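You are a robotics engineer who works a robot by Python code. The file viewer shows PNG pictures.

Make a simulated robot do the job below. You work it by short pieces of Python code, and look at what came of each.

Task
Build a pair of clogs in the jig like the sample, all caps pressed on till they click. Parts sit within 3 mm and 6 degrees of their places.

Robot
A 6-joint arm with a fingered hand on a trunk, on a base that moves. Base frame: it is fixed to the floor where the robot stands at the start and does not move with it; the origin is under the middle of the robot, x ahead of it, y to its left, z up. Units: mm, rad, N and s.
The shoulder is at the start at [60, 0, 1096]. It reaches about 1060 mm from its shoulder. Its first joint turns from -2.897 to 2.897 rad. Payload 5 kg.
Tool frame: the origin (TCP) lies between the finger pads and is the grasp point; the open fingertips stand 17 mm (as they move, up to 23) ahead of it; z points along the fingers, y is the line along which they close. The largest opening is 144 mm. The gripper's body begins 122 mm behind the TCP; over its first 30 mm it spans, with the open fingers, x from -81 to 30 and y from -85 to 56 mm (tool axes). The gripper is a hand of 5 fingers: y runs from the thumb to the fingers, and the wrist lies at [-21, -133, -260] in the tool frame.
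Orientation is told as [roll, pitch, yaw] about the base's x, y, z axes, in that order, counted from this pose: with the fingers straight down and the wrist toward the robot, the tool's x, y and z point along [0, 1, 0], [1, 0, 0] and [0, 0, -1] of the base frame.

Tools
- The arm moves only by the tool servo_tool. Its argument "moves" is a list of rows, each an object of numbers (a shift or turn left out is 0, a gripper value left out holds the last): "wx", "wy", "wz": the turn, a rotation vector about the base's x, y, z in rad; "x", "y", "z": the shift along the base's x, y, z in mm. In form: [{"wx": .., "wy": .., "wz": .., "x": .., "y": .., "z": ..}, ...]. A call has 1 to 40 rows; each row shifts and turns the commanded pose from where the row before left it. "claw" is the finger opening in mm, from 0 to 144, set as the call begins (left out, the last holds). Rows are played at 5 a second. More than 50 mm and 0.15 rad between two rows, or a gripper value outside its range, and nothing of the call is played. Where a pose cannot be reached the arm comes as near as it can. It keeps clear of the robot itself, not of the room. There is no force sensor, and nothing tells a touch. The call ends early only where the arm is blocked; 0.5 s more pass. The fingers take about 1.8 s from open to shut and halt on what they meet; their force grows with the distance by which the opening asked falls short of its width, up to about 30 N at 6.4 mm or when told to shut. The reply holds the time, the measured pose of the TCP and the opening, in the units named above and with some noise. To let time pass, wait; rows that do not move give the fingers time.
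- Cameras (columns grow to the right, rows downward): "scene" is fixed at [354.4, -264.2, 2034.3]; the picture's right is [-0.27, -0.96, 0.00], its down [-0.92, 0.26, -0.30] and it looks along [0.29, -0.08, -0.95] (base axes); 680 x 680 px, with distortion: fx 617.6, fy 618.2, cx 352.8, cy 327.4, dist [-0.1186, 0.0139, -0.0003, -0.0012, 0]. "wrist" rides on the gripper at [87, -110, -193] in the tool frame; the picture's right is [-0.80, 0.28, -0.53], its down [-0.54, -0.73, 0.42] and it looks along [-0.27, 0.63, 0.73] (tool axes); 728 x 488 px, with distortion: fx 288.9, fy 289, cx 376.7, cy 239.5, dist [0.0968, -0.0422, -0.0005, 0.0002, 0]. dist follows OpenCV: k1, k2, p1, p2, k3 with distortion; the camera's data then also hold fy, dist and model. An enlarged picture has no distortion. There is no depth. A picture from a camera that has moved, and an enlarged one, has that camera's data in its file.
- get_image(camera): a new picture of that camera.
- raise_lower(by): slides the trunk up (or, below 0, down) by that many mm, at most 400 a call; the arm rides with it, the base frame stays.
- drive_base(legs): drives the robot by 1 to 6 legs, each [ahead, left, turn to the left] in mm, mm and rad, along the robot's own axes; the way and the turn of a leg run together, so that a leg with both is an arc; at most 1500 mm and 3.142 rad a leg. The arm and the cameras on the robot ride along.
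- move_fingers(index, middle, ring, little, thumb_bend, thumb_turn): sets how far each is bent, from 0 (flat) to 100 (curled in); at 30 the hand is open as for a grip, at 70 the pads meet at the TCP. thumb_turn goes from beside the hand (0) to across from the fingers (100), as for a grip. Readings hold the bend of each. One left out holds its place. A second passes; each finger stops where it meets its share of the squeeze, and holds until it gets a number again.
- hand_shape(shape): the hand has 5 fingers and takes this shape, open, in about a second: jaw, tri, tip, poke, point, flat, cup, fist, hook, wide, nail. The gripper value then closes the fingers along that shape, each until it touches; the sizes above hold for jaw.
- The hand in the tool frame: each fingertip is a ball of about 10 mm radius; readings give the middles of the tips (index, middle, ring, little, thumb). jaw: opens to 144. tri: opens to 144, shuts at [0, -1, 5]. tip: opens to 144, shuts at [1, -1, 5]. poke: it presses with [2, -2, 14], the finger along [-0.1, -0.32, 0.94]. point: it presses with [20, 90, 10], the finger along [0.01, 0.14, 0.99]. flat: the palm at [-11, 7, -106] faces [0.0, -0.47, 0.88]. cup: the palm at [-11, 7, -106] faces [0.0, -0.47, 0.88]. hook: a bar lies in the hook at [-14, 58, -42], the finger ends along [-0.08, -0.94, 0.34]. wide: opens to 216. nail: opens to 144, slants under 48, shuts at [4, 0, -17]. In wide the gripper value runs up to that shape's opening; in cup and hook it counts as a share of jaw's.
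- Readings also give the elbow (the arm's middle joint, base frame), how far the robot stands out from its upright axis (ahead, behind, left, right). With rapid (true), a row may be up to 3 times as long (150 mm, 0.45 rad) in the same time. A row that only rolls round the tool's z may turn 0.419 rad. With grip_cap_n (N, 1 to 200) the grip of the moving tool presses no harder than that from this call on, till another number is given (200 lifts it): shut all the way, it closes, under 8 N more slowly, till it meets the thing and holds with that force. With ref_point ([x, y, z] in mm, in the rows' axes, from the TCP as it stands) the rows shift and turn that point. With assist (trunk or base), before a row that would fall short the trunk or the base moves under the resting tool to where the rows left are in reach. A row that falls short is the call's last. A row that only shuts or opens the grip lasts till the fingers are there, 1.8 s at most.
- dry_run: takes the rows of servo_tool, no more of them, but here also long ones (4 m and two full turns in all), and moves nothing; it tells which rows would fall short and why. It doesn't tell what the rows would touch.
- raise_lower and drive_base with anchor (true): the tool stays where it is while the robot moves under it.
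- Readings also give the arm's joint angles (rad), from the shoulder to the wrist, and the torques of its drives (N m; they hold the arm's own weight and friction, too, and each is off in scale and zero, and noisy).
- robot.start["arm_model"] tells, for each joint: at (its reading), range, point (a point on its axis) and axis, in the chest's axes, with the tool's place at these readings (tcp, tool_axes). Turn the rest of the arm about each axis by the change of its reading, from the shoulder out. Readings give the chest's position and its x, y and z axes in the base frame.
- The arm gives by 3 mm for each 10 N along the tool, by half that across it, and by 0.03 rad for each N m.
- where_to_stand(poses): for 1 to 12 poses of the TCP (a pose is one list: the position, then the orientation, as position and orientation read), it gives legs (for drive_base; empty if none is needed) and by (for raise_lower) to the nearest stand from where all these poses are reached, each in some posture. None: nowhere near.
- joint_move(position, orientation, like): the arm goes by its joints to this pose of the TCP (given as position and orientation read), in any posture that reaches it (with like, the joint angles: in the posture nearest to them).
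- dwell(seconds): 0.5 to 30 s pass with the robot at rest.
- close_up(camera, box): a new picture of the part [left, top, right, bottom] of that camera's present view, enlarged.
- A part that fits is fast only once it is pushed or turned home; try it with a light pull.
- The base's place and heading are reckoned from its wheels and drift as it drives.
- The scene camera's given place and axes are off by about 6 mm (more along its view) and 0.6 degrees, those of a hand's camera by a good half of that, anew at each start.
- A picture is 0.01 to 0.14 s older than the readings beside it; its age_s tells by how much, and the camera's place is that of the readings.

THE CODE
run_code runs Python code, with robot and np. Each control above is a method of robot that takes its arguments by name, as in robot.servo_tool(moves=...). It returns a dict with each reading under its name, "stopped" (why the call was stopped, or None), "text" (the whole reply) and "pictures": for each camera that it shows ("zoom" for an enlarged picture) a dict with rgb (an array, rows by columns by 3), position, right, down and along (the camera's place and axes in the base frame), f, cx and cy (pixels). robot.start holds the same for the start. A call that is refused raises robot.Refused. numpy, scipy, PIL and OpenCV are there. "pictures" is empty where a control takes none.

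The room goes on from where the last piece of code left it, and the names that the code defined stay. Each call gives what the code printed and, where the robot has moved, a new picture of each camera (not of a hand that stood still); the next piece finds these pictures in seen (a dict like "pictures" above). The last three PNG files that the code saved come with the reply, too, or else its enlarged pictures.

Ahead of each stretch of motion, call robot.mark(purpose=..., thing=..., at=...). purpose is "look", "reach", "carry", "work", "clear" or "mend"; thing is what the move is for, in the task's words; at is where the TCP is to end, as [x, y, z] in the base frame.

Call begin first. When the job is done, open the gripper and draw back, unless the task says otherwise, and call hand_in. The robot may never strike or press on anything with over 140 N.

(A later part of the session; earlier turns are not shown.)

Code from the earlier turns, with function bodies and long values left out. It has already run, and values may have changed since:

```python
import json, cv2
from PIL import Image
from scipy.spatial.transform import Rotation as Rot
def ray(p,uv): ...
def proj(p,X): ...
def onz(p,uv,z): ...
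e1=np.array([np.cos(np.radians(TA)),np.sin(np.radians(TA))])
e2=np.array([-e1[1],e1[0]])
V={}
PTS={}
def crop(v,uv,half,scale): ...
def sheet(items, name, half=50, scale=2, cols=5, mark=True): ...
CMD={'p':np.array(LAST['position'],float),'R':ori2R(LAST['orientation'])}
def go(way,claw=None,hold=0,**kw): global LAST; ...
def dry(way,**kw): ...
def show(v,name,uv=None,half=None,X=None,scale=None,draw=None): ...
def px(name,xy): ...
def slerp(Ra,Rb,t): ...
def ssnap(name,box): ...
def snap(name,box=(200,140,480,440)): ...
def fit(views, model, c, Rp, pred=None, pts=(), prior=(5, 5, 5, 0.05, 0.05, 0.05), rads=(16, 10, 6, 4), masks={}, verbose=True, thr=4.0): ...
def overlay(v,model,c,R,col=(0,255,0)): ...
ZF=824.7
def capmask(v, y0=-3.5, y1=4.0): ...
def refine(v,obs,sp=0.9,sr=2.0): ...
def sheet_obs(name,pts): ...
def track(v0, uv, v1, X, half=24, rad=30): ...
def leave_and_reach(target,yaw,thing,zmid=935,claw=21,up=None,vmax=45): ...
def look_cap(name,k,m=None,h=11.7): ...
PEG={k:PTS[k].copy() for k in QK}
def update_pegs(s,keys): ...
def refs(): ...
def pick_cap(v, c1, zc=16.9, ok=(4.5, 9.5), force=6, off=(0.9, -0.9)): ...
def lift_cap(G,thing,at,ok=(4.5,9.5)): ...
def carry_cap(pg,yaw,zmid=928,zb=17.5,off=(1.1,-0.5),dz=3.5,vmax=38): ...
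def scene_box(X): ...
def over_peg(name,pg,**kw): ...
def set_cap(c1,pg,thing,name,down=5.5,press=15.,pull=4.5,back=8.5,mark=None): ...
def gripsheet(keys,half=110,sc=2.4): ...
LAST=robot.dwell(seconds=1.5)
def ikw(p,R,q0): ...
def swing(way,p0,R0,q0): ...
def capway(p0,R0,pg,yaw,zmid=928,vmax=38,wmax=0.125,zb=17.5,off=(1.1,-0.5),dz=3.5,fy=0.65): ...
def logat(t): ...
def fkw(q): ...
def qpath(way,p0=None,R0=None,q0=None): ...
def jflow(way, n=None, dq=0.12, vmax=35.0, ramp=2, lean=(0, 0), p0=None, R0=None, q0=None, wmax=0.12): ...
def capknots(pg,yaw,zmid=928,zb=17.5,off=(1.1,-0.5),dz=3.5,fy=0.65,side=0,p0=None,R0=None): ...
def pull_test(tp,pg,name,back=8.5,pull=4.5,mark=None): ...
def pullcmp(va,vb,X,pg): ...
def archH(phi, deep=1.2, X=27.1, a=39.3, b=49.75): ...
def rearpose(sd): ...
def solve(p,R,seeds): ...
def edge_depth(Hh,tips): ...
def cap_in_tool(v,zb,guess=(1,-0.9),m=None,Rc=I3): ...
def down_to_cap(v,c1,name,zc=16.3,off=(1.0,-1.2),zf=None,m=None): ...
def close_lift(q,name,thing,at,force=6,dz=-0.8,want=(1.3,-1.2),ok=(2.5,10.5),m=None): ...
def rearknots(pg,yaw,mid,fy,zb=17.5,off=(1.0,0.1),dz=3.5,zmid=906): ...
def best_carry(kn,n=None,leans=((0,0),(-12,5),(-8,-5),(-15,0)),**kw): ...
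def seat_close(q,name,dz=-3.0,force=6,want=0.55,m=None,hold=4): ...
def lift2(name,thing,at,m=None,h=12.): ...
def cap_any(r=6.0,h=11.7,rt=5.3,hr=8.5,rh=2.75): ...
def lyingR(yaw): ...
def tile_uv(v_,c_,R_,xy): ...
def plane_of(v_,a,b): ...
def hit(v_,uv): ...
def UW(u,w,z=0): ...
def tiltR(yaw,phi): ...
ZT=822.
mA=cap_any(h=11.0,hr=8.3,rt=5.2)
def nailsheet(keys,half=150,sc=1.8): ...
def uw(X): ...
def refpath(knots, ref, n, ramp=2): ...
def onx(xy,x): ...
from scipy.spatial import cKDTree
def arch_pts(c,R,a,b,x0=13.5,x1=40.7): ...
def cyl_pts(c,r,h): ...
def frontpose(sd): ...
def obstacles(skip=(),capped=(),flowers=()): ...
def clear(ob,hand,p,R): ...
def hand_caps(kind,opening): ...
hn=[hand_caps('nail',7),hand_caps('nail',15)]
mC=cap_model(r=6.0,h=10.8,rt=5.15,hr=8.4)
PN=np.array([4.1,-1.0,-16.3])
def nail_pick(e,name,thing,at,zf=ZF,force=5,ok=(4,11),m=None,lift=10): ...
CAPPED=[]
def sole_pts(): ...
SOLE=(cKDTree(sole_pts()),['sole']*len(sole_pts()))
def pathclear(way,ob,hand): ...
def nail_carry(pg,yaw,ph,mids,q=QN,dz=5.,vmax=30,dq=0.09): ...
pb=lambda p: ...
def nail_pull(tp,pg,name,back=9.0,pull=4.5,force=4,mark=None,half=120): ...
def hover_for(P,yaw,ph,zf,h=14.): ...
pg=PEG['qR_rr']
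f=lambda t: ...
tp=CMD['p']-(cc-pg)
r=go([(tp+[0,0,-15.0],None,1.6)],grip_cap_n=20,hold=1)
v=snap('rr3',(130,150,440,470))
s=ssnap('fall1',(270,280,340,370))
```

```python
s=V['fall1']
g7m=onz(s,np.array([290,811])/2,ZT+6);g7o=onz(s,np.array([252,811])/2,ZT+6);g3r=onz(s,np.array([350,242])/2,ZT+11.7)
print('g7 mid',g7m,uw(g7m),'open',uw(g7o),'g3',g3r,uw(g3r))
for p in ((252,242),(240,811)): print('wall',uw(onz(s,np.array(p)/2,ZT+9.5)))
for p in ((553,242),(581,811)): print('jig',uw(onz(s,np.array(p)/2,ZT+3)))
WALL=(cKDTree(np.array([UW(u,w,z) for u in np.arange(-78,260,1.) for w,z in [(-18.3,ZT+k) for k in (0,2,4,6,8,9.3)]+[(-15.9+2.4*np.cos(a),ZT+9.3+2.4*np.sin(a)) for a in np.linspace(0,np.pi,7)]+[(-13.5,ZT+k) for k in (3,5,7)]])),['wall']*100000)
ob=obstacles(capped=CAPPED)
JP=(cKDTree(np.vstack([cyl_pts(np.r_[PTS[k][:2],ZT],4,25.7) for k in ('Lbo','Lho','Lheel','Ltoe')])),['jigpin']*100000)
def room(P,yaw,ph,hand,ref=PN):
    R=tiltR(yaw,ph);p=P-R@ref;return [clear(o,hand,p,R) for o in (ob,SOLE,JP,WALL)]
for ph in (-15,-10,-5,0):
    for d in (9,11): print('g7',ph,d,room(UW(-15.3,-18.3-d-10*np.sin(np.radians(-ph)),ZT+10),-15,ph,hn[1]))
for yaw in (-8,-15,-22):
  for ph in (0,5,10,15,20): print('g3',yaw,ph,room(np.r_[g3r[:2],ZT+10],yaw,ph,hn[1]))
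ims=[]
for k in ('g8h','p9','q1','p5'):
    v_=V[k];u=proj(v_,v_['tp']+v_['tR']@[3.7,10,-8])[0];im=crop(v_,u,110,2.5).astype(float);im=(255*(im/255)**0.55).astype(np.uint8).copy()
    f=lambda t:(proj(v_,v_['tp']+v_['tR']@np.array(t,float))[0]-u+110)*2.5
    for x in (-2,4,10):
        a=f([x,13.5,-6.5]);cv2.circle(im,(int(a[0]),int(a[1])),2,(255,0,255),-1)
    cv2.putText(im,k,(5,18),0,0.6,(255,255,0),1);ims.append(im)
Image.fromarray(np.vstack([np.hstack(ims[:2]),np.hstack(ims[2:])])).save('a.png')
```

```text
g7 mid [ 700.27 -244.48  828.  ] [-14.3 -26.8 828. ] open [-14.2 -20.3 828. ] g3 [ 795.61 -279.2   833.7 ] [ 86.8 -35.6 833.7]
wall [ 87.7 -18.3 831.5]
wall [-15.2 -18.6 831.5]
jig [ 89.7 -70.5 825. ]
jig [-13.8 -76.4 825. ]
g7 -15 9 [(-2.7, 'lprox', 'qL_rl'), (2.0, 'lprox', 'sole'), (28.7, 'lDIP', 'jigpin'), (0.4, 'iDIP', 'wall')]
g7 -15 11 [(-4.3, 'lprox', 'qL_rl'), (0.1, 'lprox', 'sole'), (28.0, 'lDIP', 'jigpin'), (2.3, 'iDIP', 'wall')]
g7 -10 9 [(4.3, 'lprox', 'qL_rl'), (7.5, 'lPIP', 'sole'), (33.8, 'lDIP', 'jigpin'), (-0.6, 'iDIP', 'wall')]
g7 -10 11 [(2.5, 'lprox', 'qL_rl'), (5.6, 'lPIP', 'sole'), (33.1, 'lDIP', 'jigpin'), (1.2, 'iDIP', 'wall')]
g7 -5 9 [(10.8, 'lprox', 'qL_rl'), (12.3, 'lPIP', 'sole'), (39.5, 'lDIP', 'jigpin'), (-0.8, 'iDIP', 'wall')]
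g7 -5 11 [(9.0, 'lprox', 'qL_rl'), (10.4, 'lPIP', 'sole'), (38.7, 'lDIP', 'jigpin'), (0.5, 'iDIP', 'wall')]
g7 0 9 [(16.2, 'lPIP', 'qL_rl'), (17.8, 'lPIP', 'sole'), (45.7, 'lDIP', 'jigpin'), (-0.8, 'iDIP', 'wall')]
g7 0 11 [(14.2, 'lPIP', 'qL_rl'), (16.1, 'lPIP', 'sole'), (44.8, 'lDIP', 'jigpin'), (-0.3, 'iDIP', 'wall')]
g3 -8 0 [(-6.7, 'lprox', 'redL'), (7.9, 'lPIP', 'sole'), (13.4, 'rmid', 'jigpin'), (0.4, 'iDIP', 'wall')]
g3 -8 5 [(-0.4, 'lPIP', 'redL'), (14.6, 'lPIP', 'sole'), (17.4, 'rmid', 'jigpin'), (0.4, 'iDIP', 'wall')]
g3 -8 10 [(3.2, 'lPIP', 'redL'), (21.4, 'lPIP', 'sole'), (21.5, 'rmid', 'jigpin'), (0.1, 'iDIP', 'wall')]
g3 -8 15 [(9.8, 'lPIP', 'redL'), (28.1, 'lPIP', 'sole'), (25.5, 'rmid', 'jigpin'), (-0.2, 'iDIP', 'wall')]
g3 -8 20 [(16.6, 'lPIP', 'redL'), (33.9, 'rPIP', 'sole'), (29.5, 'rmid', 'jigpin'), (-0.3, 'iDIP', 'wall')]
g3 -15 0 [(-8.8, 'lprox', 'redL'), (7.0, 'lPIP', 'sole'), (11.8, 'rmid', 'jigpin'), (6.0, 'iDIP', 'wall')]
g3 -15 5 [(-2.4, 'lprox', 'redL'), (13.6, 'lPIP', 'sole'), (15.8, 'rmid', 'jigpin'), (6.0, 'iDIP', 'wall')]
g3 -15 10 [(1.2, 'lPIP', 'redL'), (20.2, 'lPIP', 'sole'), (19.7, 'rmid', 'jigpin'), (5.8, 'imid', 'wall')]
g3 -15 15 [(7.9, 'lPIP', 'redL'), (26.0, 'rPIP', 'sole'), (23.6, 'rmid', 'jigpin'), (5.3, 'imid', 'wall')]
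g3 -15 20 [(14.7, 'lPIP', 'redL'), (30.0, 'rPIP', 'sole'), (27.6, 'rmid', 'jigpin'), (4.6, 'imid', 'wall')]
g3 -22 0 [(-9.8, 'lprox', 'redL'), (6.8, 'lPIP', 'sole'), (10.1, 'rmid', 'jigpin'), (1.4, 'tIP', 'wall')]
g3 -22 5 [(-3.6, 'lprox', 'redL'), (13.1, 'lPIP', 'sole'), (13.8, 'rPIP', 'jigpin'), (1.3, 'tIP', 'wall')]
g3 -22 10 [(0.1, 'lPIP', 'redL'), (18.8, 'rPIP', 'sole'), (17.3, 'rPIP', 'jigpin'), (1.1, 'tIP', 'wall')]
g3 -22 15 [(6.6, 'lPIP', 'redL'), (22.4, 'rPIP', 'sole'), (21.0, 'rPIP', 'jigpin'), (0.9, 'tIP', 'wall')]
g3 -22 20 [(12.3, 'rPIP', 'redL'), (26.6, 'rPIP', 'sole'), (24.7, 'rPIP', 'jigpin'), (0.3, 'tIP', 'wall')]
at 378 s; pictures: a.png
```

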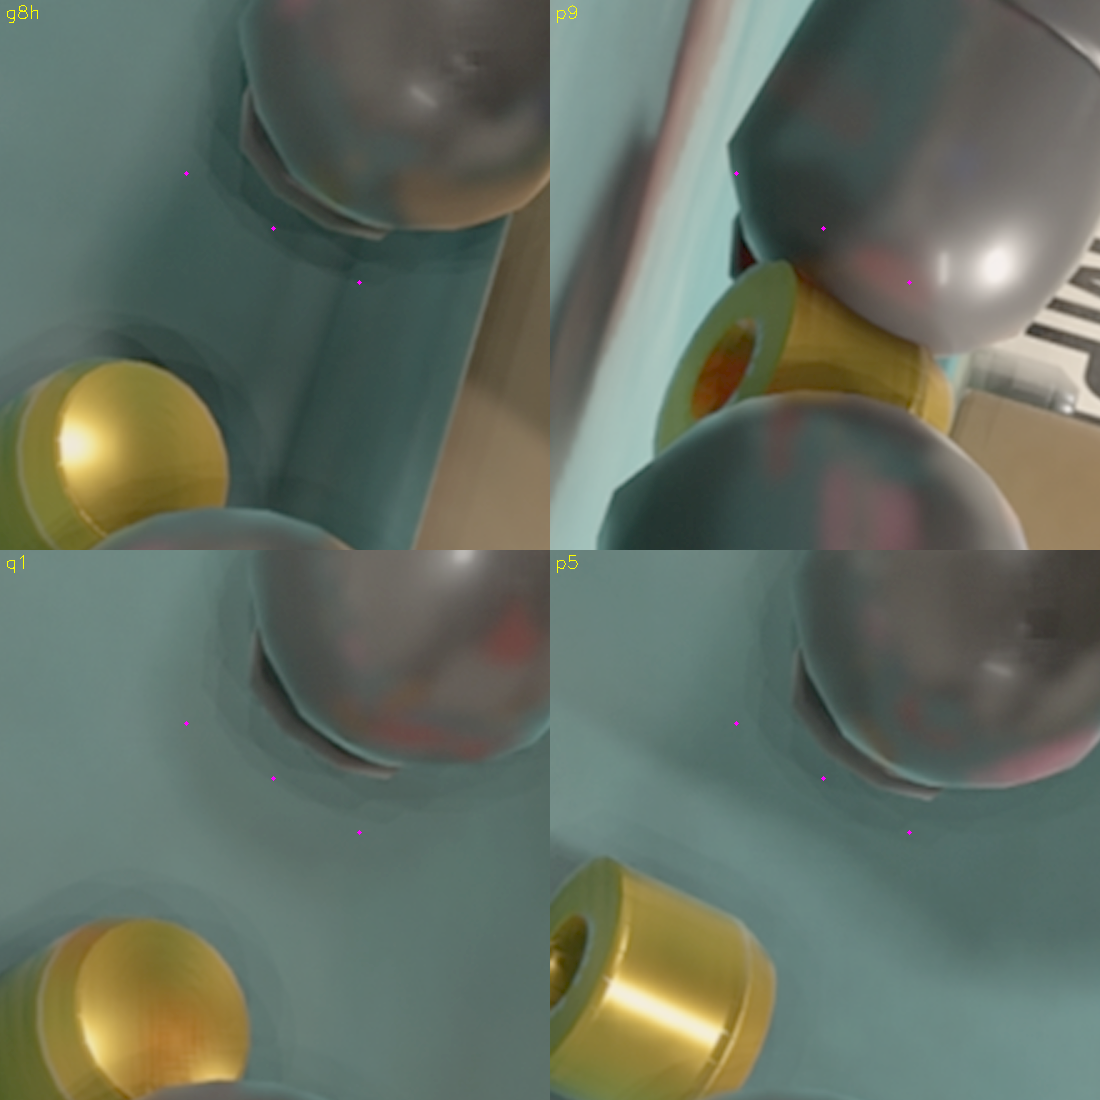

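```python
G7=UW(-14.3,-18.4-10.8,ZT+10)
R7=tiltR(-15.5,-5);hov=G7+[0,0,16]-R7@PN-[0,1.0,0]
p0,R0=CMD['p'],CMD['R'];ob=obstacles(capped=CAPPED);hl=-np.r_[e1,0]
kn=[(p0+[0,0,14]+hl*3,R0,9),(np.array([644,-480,888.]),slerp(R0,R7,0.05),26),(np.array([644,-380,890.]),slerp(R0,R7,0.35)),(np.array([678,-275,872.]),slerp(R0,R7,0.88)),(hov+[0,0,9],R7,22),(hov,R7,10)]
way=jflow(kn,dq=0.11,vmax=38);print(len(way),pathclear(way,ob,hn[1]),[clear(JP,hn[1],w[0],w[1])[0] for w in way]);print(dry(way))
q0=LAST['joint angles']
for w in way: q0,_=ikw(w[0],w[1],q0)
print(np.round(q0,2))
for u,w,yaw in ((10,140,-15),(0,60,-15),(0,60,-25),(0,60,-35),(10,30,-15)):
    qq=q0
    for ph in np.linspace(0,62,8):
        R=tiltR(yaw,ph);qq,e_=ikw(UW(u,w,ZF+14)-R@PN,R,qq)
    print(u,w,yaw,np.round(qq,2),np.round(e_,2))
print([ (j['range']) for j in robot.start['arm_model']['joints']] if 'joints' in robot.start['arm_model'] else robot.start['arm_model'].keys())
```

```text
19 ((4.8, 'tdist', 'qR_rr'), [4.8, 11.3, 17.4, 23.6, 22.7, 22.8, 30.2, 31.4, 24.0, 18.1, 13.0, 12.5, 18.2, 20.0, 25.4, 21.9, 20.6, 13.4, 11.5]) [140.5, 141.8, 125.5, 104.0, 85.5, 72.0, 62.3, 57.3, 51.4, 48.0, 46.4, 46.9, 49.6, 54.4, 60.8, 65.5, 61.4, 54.4, 51.0]
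every row is in reach
fingertips at the last pose, as now bent (base frame): [[711.0, -250.0, 847.0], [689.0, -267.0, 906.0], [680.0, -289.0, 915.0], [673.0, -305.0, 922.0], [685.0, -244.0, 849.0]]
[-0.15 -0.04  0.    2.37 -0.87  0.3   1.09]
10 140 -15 [-0.75  0.89  0.    1.29 -1.71  1.94  0.36] 0.0
0 60 -15 [-0.69  0.71  0.    1.61 -1.68  1.79  0.54] 0.0
0 60 -25 [-0.66  0.8   0.    1.45 -1.67  1.97  0.44] 0.0
0 60 -35 [-0.63  0.89  0.    1.29 -1.7   2.17  0.32] 0.0
10 30 -15 [-0.65  0.67  0.    1.69 -1.68  1.73  0.58] 0.0
dict_keys(['at', 'range', 'point', 'axis', 'slides', 'tcp', 'tool_axes'])
at 378 s; pictures: scene, wrist
```

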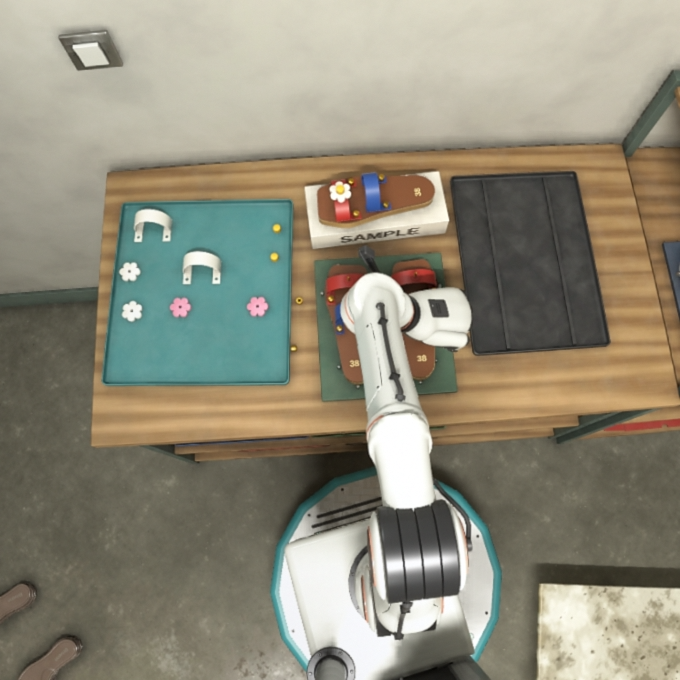

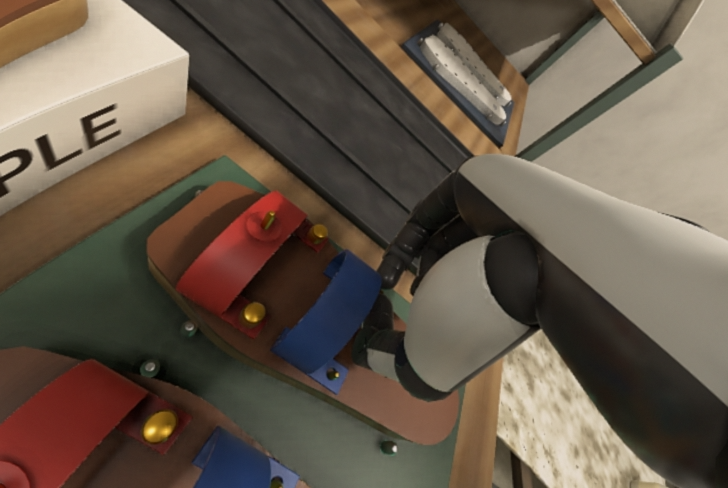

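```python
robot.mark(purpose='clear',thing='gold cap on the right clog',at=list(map(float,way[2][0])))
go([],claw=21,hold=1)
go(way[:2])
robot.mark(purpose='mend',thing='fallen gold cap',at=list(map(float,G7-R7@PN)))
go(way[2:])
v=snap('g7h',(300,240,430,360))
cL=UW(-14.3,-20.3,ZT+6);RL=lyingR(-15.5)
wall=np.array([UW(u,w,z) for u in np.arange(-40,20,1.) for w,z in ((-18.4,ZT+9.3),(-13.6,ZT+9.3),(-16,ZT+11.7))])
show(v,'a',X=cL+[0,-5,4],half=170,draw=[overlay(v,mA,cL,RL),(wall,(255,0,255))])
```

```text
t 379.1 cmd [ 664.2 -520.7  863.2] meas-cmd [-2.   0.5  0.3] [-3. -5.  1.] open 21.6 stop None tq [-1.8, -21.88, 0.27, -8.05, -2.58, 0.0, -0.03]
t 380.1 cmd [ 661.5 -520.2  876.7] meas-cmd [-1.5  0.2 -0.6] [-3. -5.  1.] open 21.7 stop None tq [-2.07, -22.64, 0.57, -8.14, -2.7, -0.16, -0.05]
t 384.0 cmd [ 699.9 -250.6  831.4] meas-cmd [-0.9  1.  -0.3] [ 3.  2. -0.] open 21.7 stop None tq [-1.32, -18.86, 0.53, -9.81, -0.66, -0.81, 0.06]
at 384 s; pictures: scene, wrist, a.png
```

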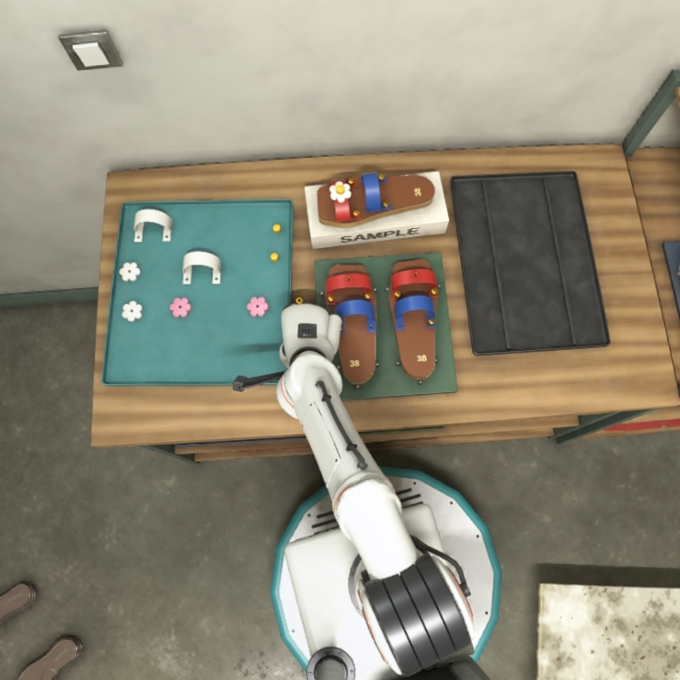

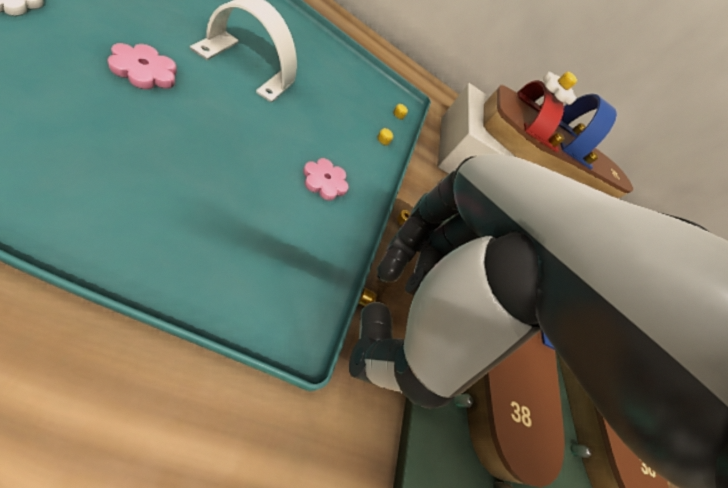

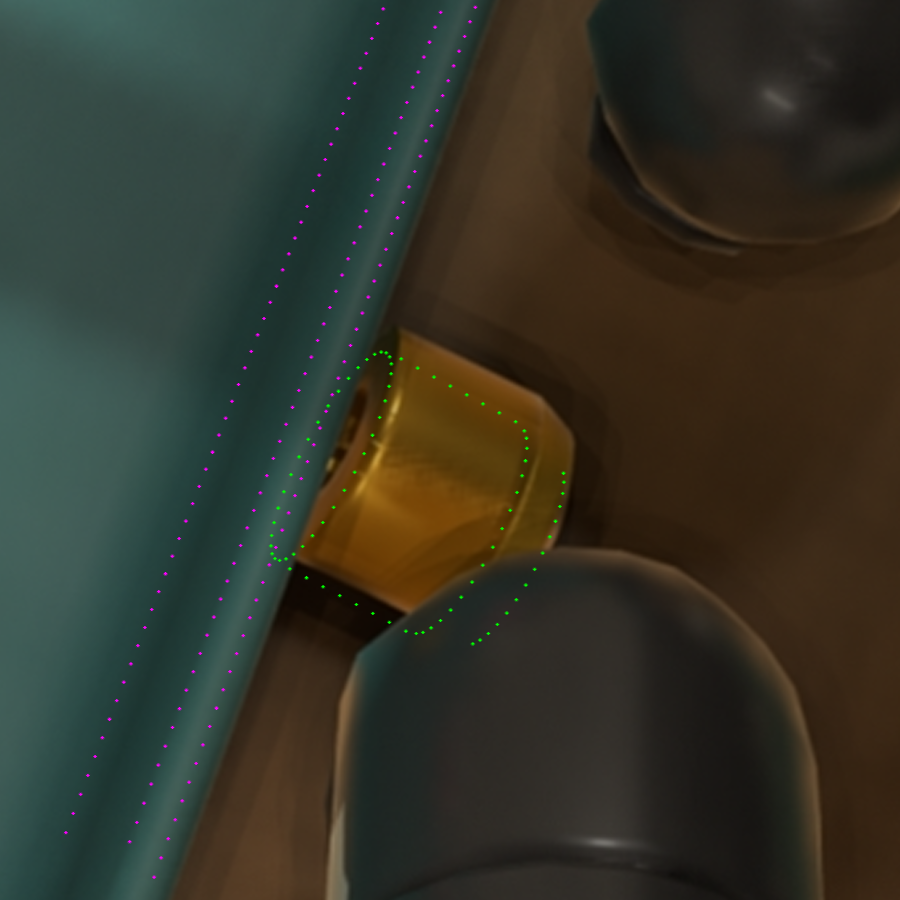

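```python
c7,R7c=fit([v],mA,cL+np.r_[e1,0]*1.2,RL,None,prior=(1,1,.01,1e-4,1e-4,.03),rads=(5,4,3),thr=2.)
print(uw(c7))
for p in ((497,0),(402,296),(293,570),(172,897)):
    vv,uv=px('a',p);print([uw(onz(v,uv,ZT+z))[:2] for z in (10.2,11.7)])
show(v,'a',X=cL+[0,-5,4],half=170,draw=[overlay(v,mA,c7,R7c)])
print(v['tp'],v['cp'],uw(v['tp']+v['tR']@PN))
```

```text
fit [ 703.21 -238.78  828.  ] rpy [ 90.    -0.   -14.98] n [70] inl 0.7 sd [0.11 0.07 0.01] [0.01 0.01 0.87]
[-12.9 -20.5 828. ]
Traceback (most recent call last):
  File "code189", line 4, in <module>
    vv,uv=px('a',p);print([uw(onz(v,uv,ZT+z))[:2] for z in (10.2,11.7)])
                              ~~~^^^^^^^^^^^
  File "code3", line 27, in onz
    o,d=ray(p,uv); return o+d*(z-o[2])/d[2]
        ~~~^^^^^^
  File "code3", line 14, in ray
    n=np.array([(uv[0]-p['cx'])/p['f'],(uv[1]-p['cy'])/p['f']])
                 ~~^^^
IndexError: too many indices for array: array is 0-dimensional, but 1 were indexed
at 384 s; pictures: none, as the robot has not moved
```

```python
for p in ((497,0),(402,296),(293,570),(172,897)):
    uv=px('a',p);print([uw(onz(v,uv,ZT+z))[:2] for z in (10.2,11.7)])
show(v,'a',X=cL+[0,-5,4],half=170,draw=[overlay(v,mA,c7,R7c)])
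print(v['tp'],v['cp'],uw(v['tp']+v['tR']@PN))
```

```text
[array([ 12.5, -19.2]), array([ 11.5, -18.8])]
[array([ -6.5, -19.9]), array([ -7.4, -19.4])]
[array([-23.1, -19.4]), array([-23.9, -19. ])]
[array([-40.9, -19.3]), array([-41.5, -18.9])]
[ 699.62 -249.63  830.  ] [ 699.88 -250.64  831.4 ] [-14.5 -29.3 846.6]
at 384 s; pictures: a.png
```

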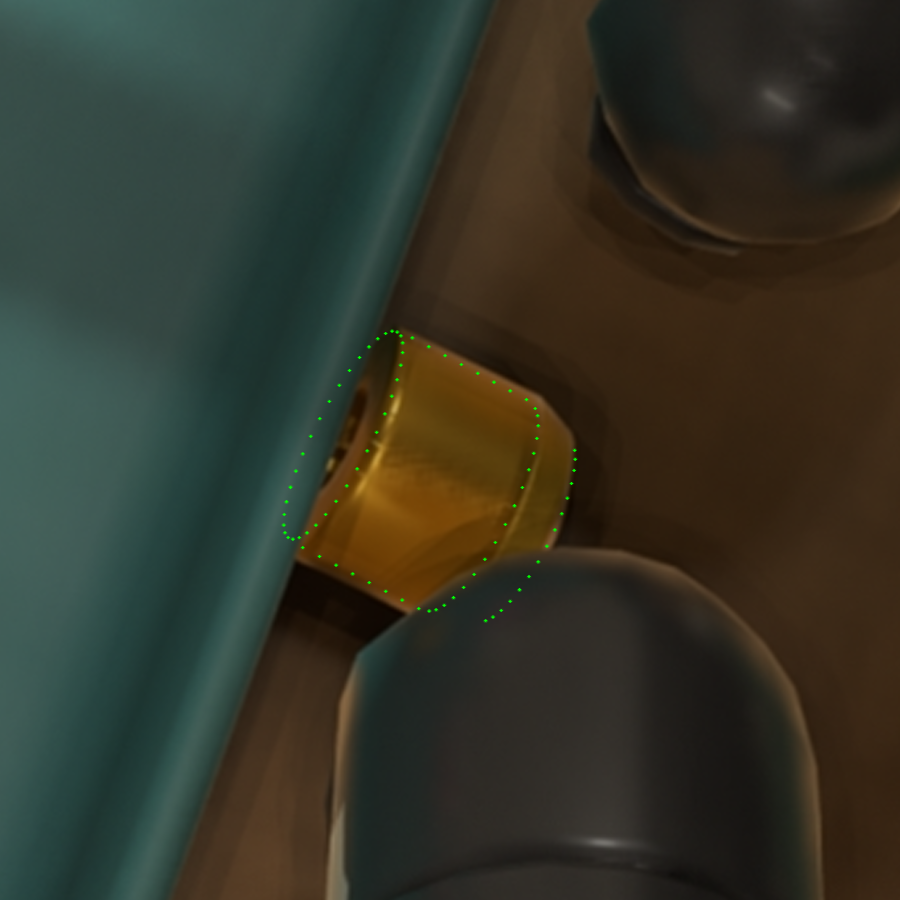

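```python
cur=uw(v['tp']+v['tR']@PN)
d=np.r_[UW(-12.9,-29.25,0)[:2]-UW(cur[0],cur[1],0)[:2],0]
G=CMD['p']+d;G[2]=ZT+9.2-(CMD['R']@PN)[2];print(d,G)
r=go([(G+[0,0,11],None,5),(G+[0,0,3],None,3),(G,None,1.5)])
snap('g7p0',(310,250,440,350))
r=go([],claw=0,grip_cap_n=5,hold=4);print(r['fingertips'][0],r['fingertips'][4])
snap('g7pa',(310,250,440,350))
nailsheet(['g7p0','g7pa'])
```

```text
[ 1.56 -0.37  0.  ] [ 701.43 -251.    814.6 ]
t 385.6 cmd [ 701.4 -251.   814.6] meas-cmd [-2.2  0.8 -1.2] [ 2.  3. -0.] open 21.9 stop None tq [-0.69, -19.3, 0.21, -8.83, -0.47, -0.7, 0.04]
t 387.2 cmd [ 701.4 -251.   814.6] meas-cmd [-2.4  0.7 -1.2] [ 3.  2. -0.] open 7.1 stop None tq [-1.49, -19.64, 0.37, -8.4, -0.56, -0.68, 0.06]
[5.3, 12.9, -15.9] [3.6, -15.6, -17.7]
at 387 s; pictures: scene, wrist, cmp.png
```

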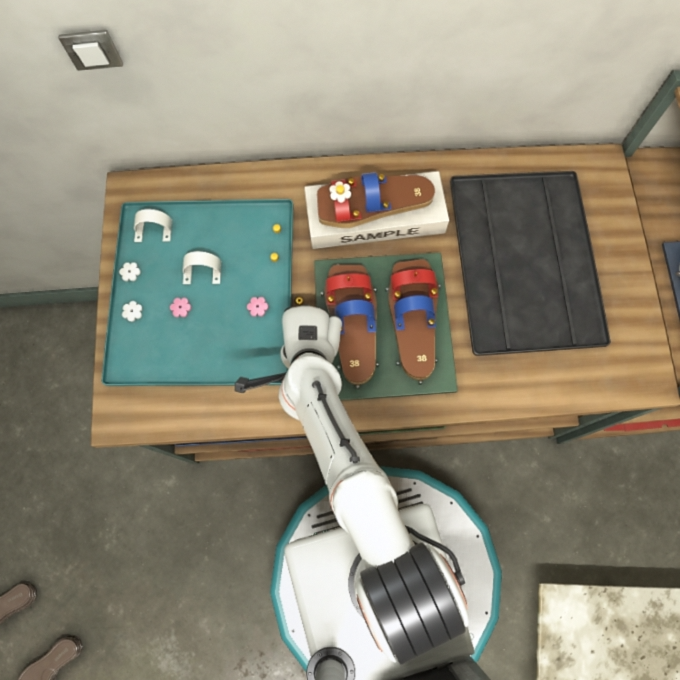

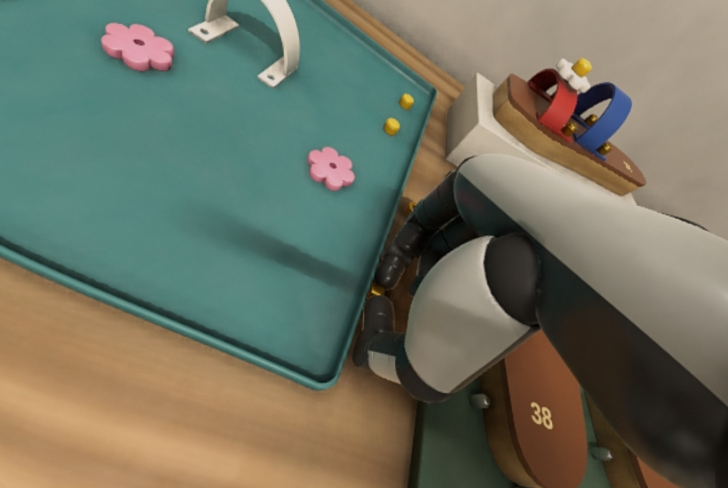

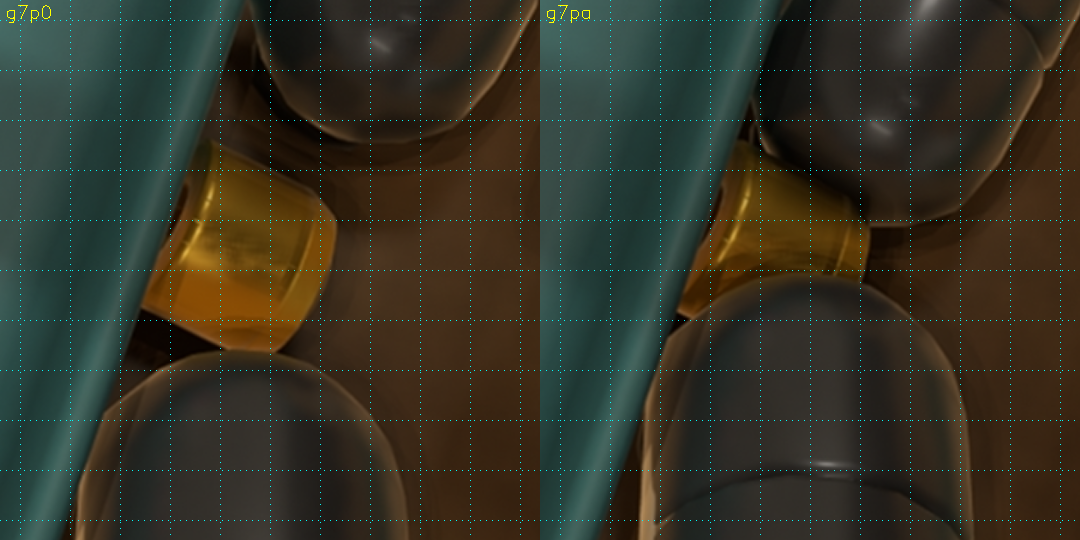

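```python
r=go([(CMD['p']+[0,0,-3.0],None,1.5)]);print(r['fingertips'][0],r['fingertips'][4])
snap('g7pb',(310,250,440,350))
nailsheet(['g7pa','g7pb','p7','p8'])
```

```text
t 387.8 cmd [ 701.4 -251.   811.6] meas-cmd [-2.4  1.5  1.1] [ 3.  0. -0.] open 8.2 stop None tq [-2.41, -16.35, -0.29, -8.0, -0.58, -0.65, 0.13]
[5.3, 12.9, -15.9] [3.6, -15.6, -17.7]
at 388 s; pictures: scene, wrist, cmp.png
```

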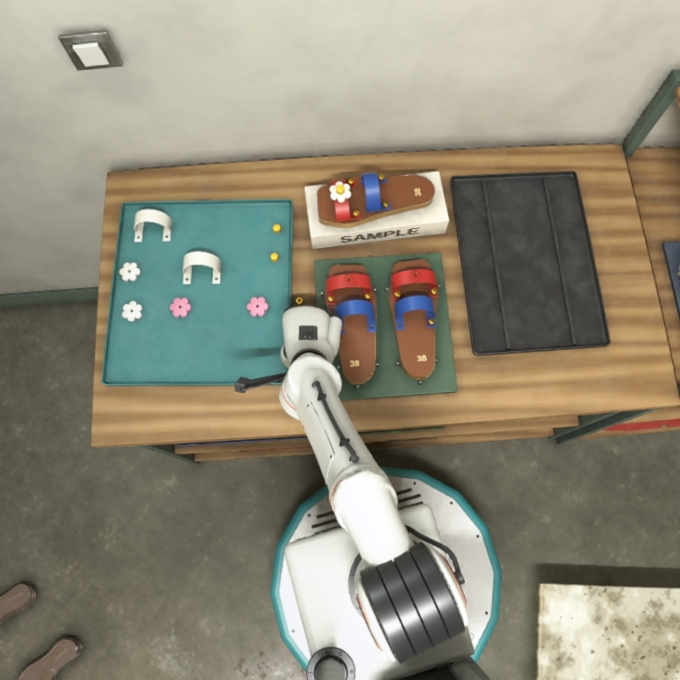

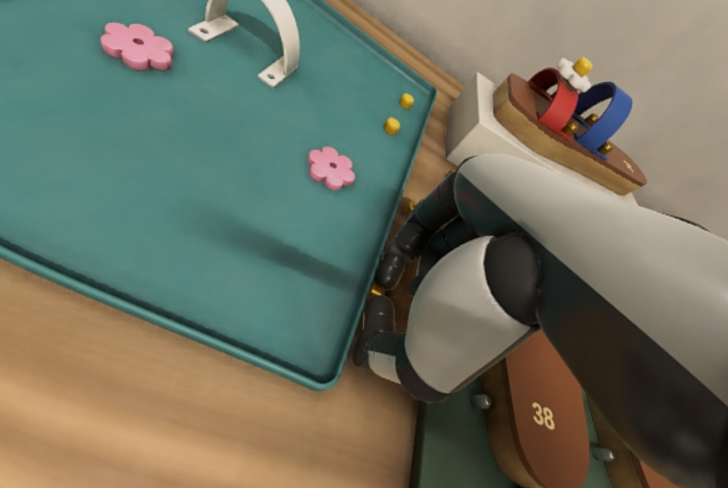

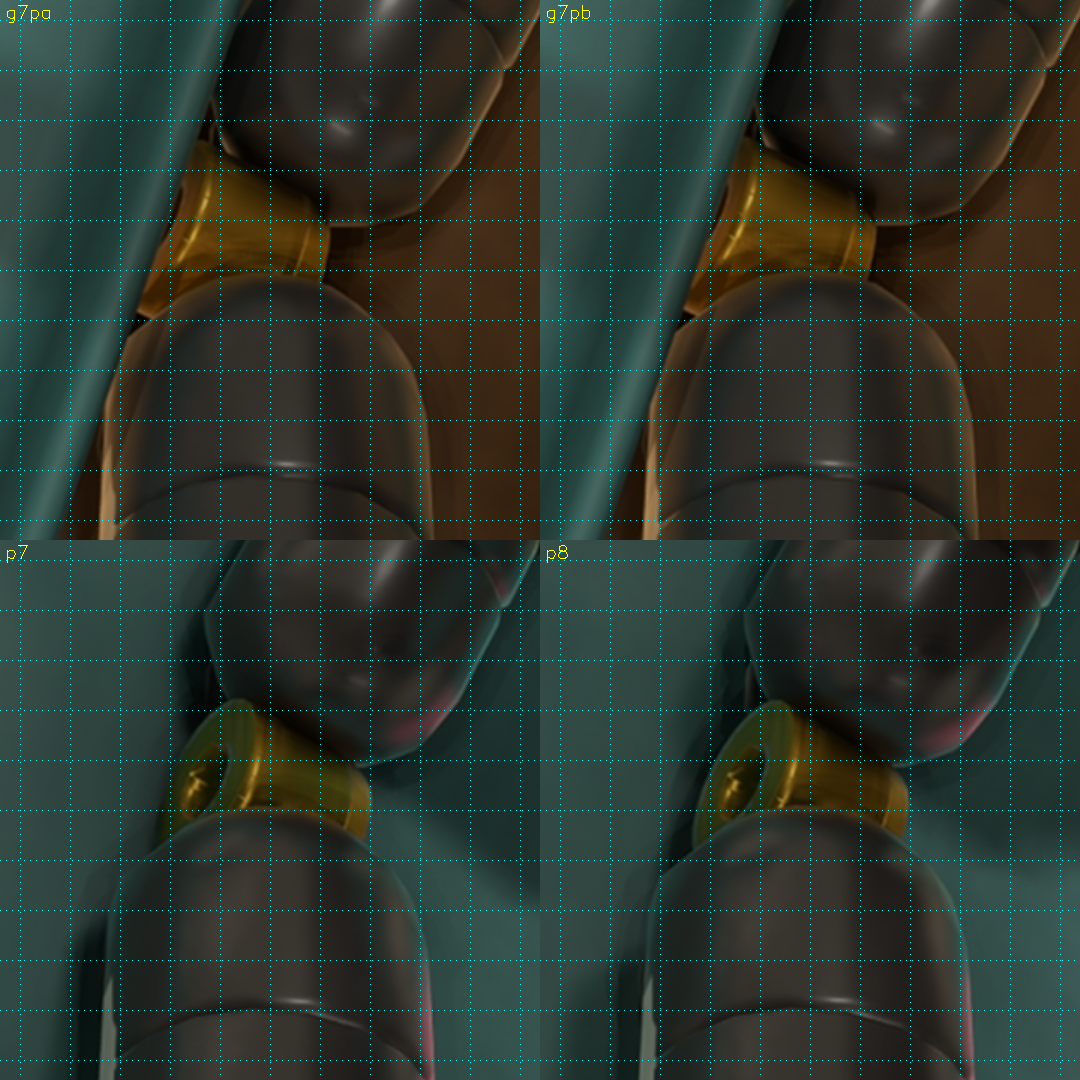

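```python
robot.mark(purpose='mend',thing='fallen gold cap, to stand it up in the tray',at=list(map(float,UW(0,60,ZF+8))))
P0=CMD['p']+CMD['R']@PN
w1=refpath([(P0,-15.5,-5,0),(P0+[0,-0.3,11],-15.5,-5,1.2),(P0+[0.6,2.0,20.5],-15.5,-3,1.)],PN,4)
r=go(w1);print(r['fingertips'][0],r['fingertips'][4])
snap('g7pc',(310,250,440,350))
nailsheet(['g7pb','g7pc'])
P1=CMD['p']+CMD['R']@PN
way=refpath([(P1,-15.5,-3,0),(UW(-8,8,ZF+21),-15.3,20,1.),(UW(-2,45,ZF+18),-15,48,1.2),(UW(0,60,ZF+14),-15,61,0.7)],PN,13)
print(dry(way),[clear(WALL,hn[0],w[0],w[1])[0] for w in way])
print([round(float((hn[0][0]@w[1].T+w[0])[:,2].__sub__(hn[0][1]).min()-ZF),1) for w in way])
```

```text
t 388.8 cmd [ 701.9 -249.6  832.2] meas-cmd [-1.3 -0.4 -0.2] [ 1. -2. -2.] open 6.1 stop None tq [-0.44, -19.04, -0.04, -9.37, -0.61, -0.68, 0.03]
[3.7, 12.8, -15.2] [3.6, -15.6, -17.7]
every row is in reach
fingertips at the last pose, as now bent (base frame): [[749.0, -169.0, 838.0], [744.0, -119.0, 882.0], [740.0, -121.0, 907.0], [738.0, -121.0, 925.0], [722.0, -159.0, 840.0]] [6.1, 3.9, 6.4, 11.4, 17.6, 24.7, 32.0, 39.2, 45.8, 51.7, 57.0, 61.8, 63.9]
[13.6, 12.8, 12.0, 11.3, 10.6, 10.0, 9.5, 8.9, 8.0, 6.7, 5.1, 3.4, 2.5]
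at 389 s; pictures: scene, wrist, cmp.png
```

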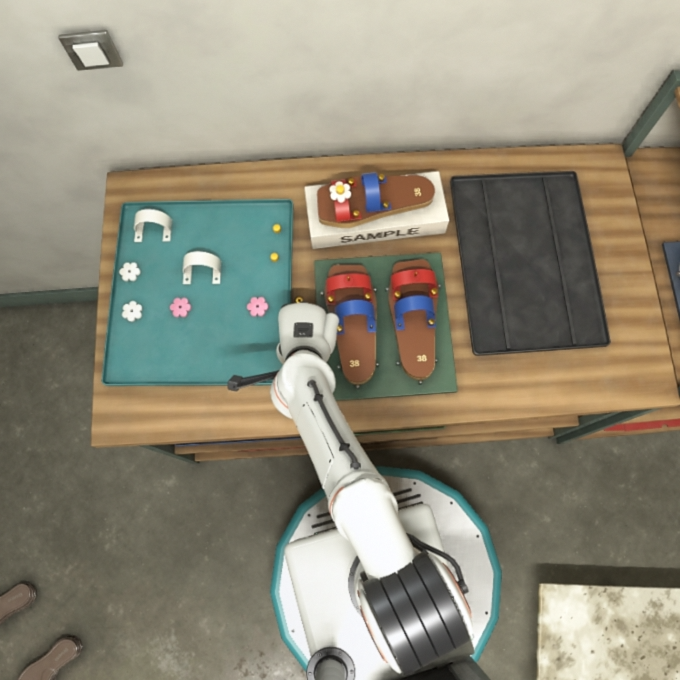

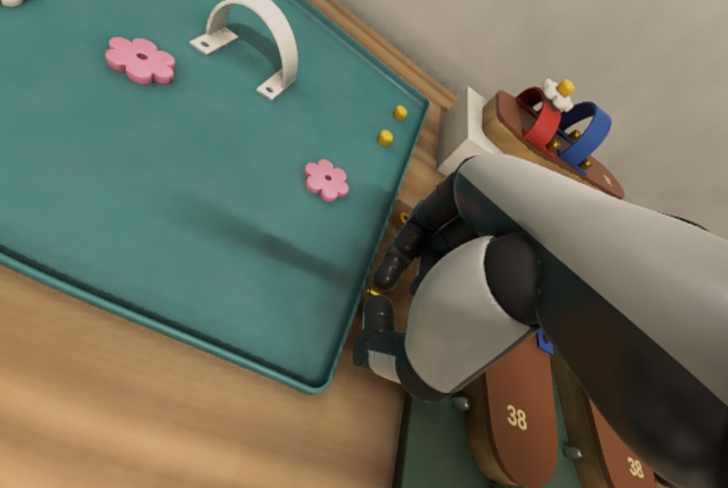

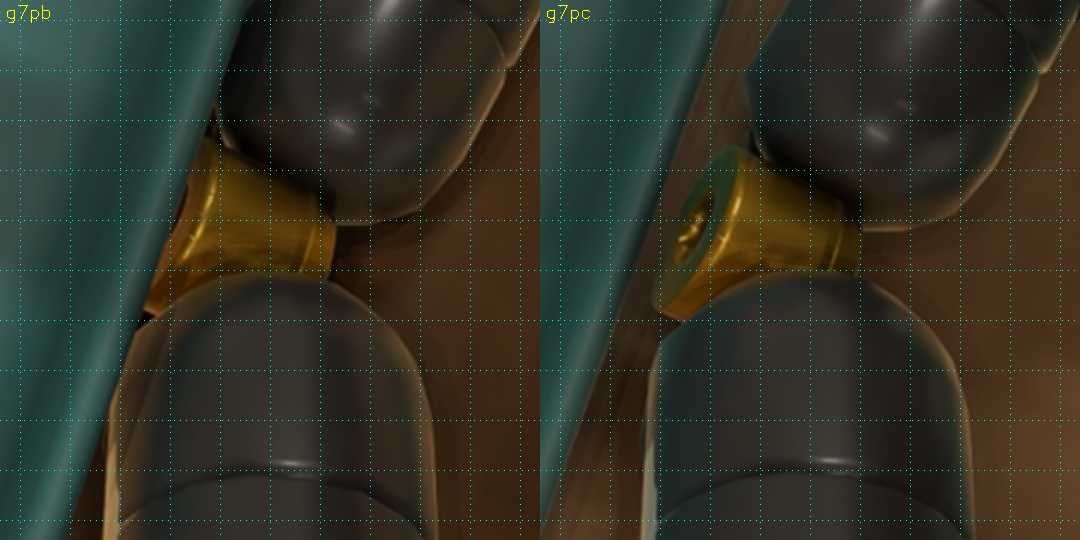

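```python
way=refpath([(P1,-15.5,-3,0),(UW(-8,8,ZF+21.5),-15.3,20,1.),(UW(-2,45,ZF+18.5),-15,48,1.2),(UW(0,60,ZF+14.3),-15,61,0.7)],PN,13)
r=go(way);print(r['fingertips'][0],r['fingertips'][4])
v=snap('g7pd',(290,230,440,350))
nailsheet(['g7pc','g7pd','p8','p9'])
```

```text
t 392.5 cmd [ 733.3 -180.3  834.7] meas-cmd [-0.9 -0.5 -0.8] [-1. -4. -4.] open 5.5 stop None tq [-1.56, -32.68, 0.43, -6.53, -3.1, 0.47, 0.27]
[5.6, 12.2, -14.6] [4.4, -16.5, -18.1]
at 393 s; pictures: scene, wrist, cmp.png
```

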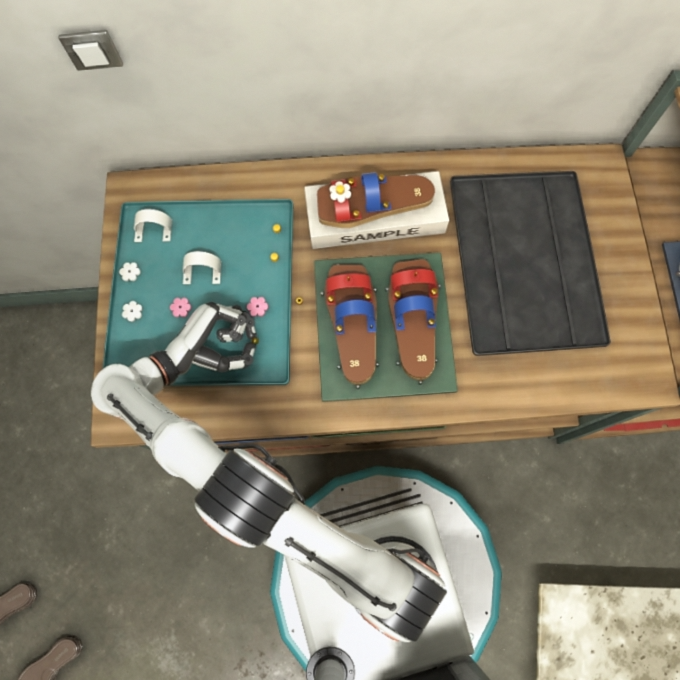

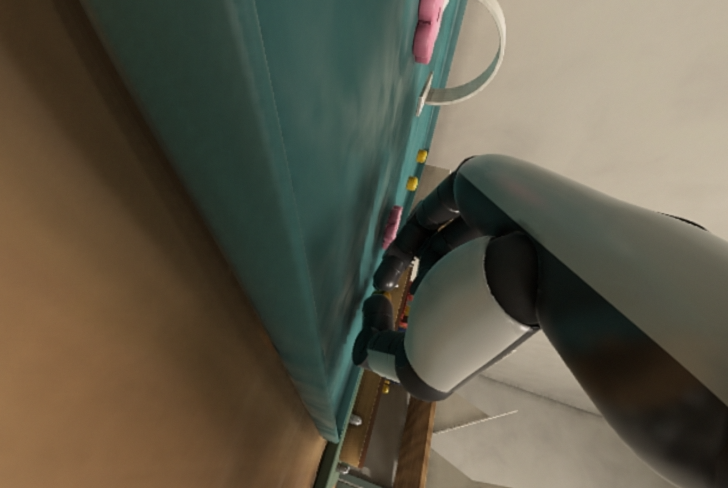

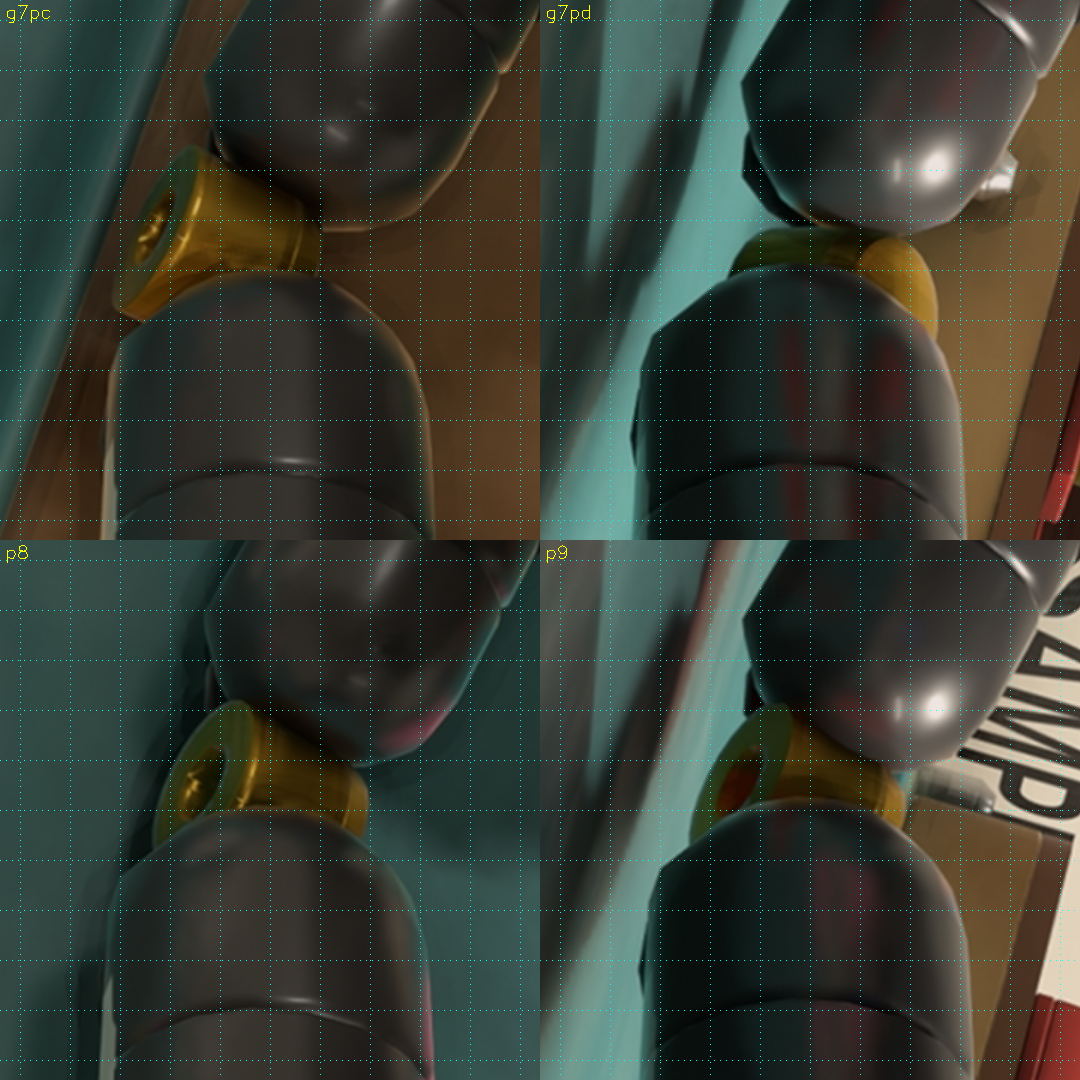

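```python
s=ssnap('fl3',(225,315,285,375))
Pn=v['tp']+v['tR']@PN;print(Pn,uw(Pn))
a=show(s,None,X=Pn,half=60,scale=5)
u=proj(v,Pn)[0];b=crop(v,u,120,2.5).astype(float);b=(255*(b/255)**0.55).astype(np.uint8)
Image.fromarray(np.hstack([a,b])).save('a.png')
```

```text
[ 736.23 -165.12  836.81] [ -0.1  59.2 836.8]
at 393 s; pictures: a.png
```

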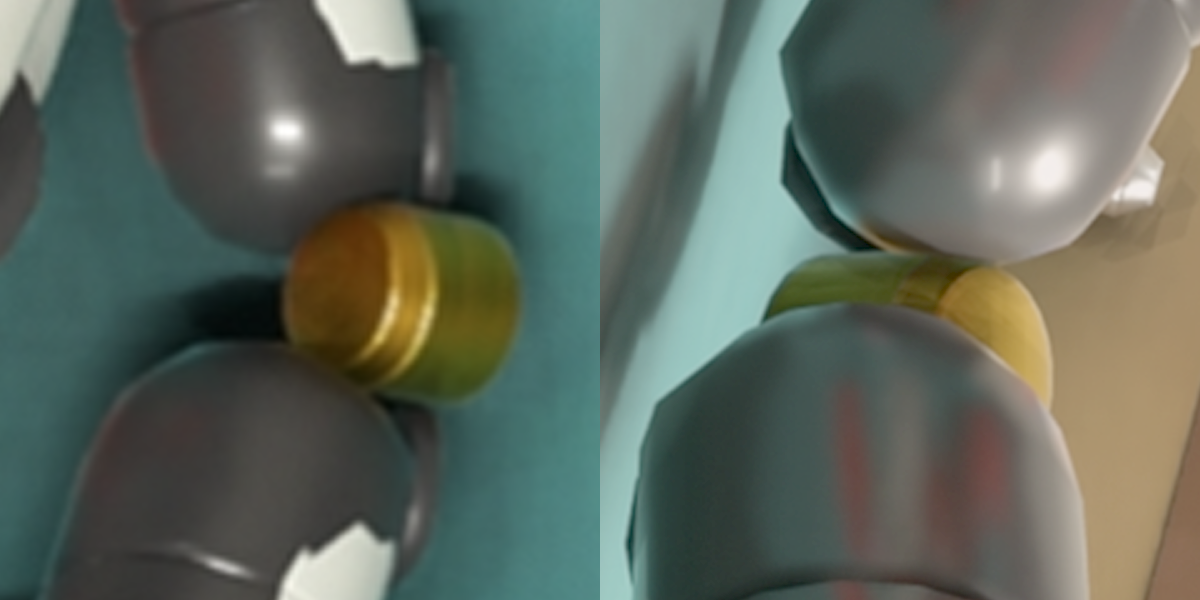

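```python
us=proj(s,Pn)[0];top_s=us+(np.array([338,292.])-300)/5;top_w=u+(np.array([398,345.])-300)/2.5
o1,d1=ray(s,top_s);o2,d2=ray(v,top_w)
A=np.c_[d1,-d2];t=np.linalg.lstsq(A,o2-o1,rcond=None)[0];Xa,Xb=o1+t[0]*d1,o2+t[1]*d2;print(Xa,Xb)
ax=np.r_[e2,0]*np.sin(np.radians(25))-np.r_[e1,0]*np.sin(np.radians(12));ax[2]=np.sqrt(1-ax@ax)
Rc=Rot.align_vectors([ax],[[0,0,1]])[0].as_matrix();c=(Xa+Xb)/2-ax*10.8
c,Rc=fit([s,v],mC,c,Rc,None,prior=(1.5,1.5,1.5,.2,.2,.001),rads=(6,4,3),thr=2.5)
print(uw(c),Rc[:,2],Rc[:2,2]@e1,Rc[:2,2]@e2,'lowest',c[2]-6*np.hypot(*Rc[:2,2])-ZF, 'tool',v['tR'].T@(c-v['tp']),v['tR'].T@Rc[:,2])
a=show(s,None,X=Pn,half=60,scale=5,draw=[overlay(s,mC,c,Rc)]);b=show(v,None,X=Pn,half=120,scale=2.5,draw=[overlay(v,mC,c,Rc)])
Image.fromarray(np.hstack([a,b])).save('a.png')
```

```text
[ 734.56 -168.15  841.67] [ 736.11 -167.78  842.2 ]
fit [ 735.84 -174.75  833.17] rpy [-36.8   -2.12   2.34] n [85, 33] inl 0.42 sd [0.19 0.2  0.14] [1.13 1.39 0.06]
[  2.   49.8 833.2] [-0.05  0.6   0.8 ] -0.1770795689411562 0.5729952231631904 lowest 4.869630032219106 tool [ 2.73  1.13 -6.32] [-0.43 -0.21 -0.88]
at 393 s; pictures: a.png
```

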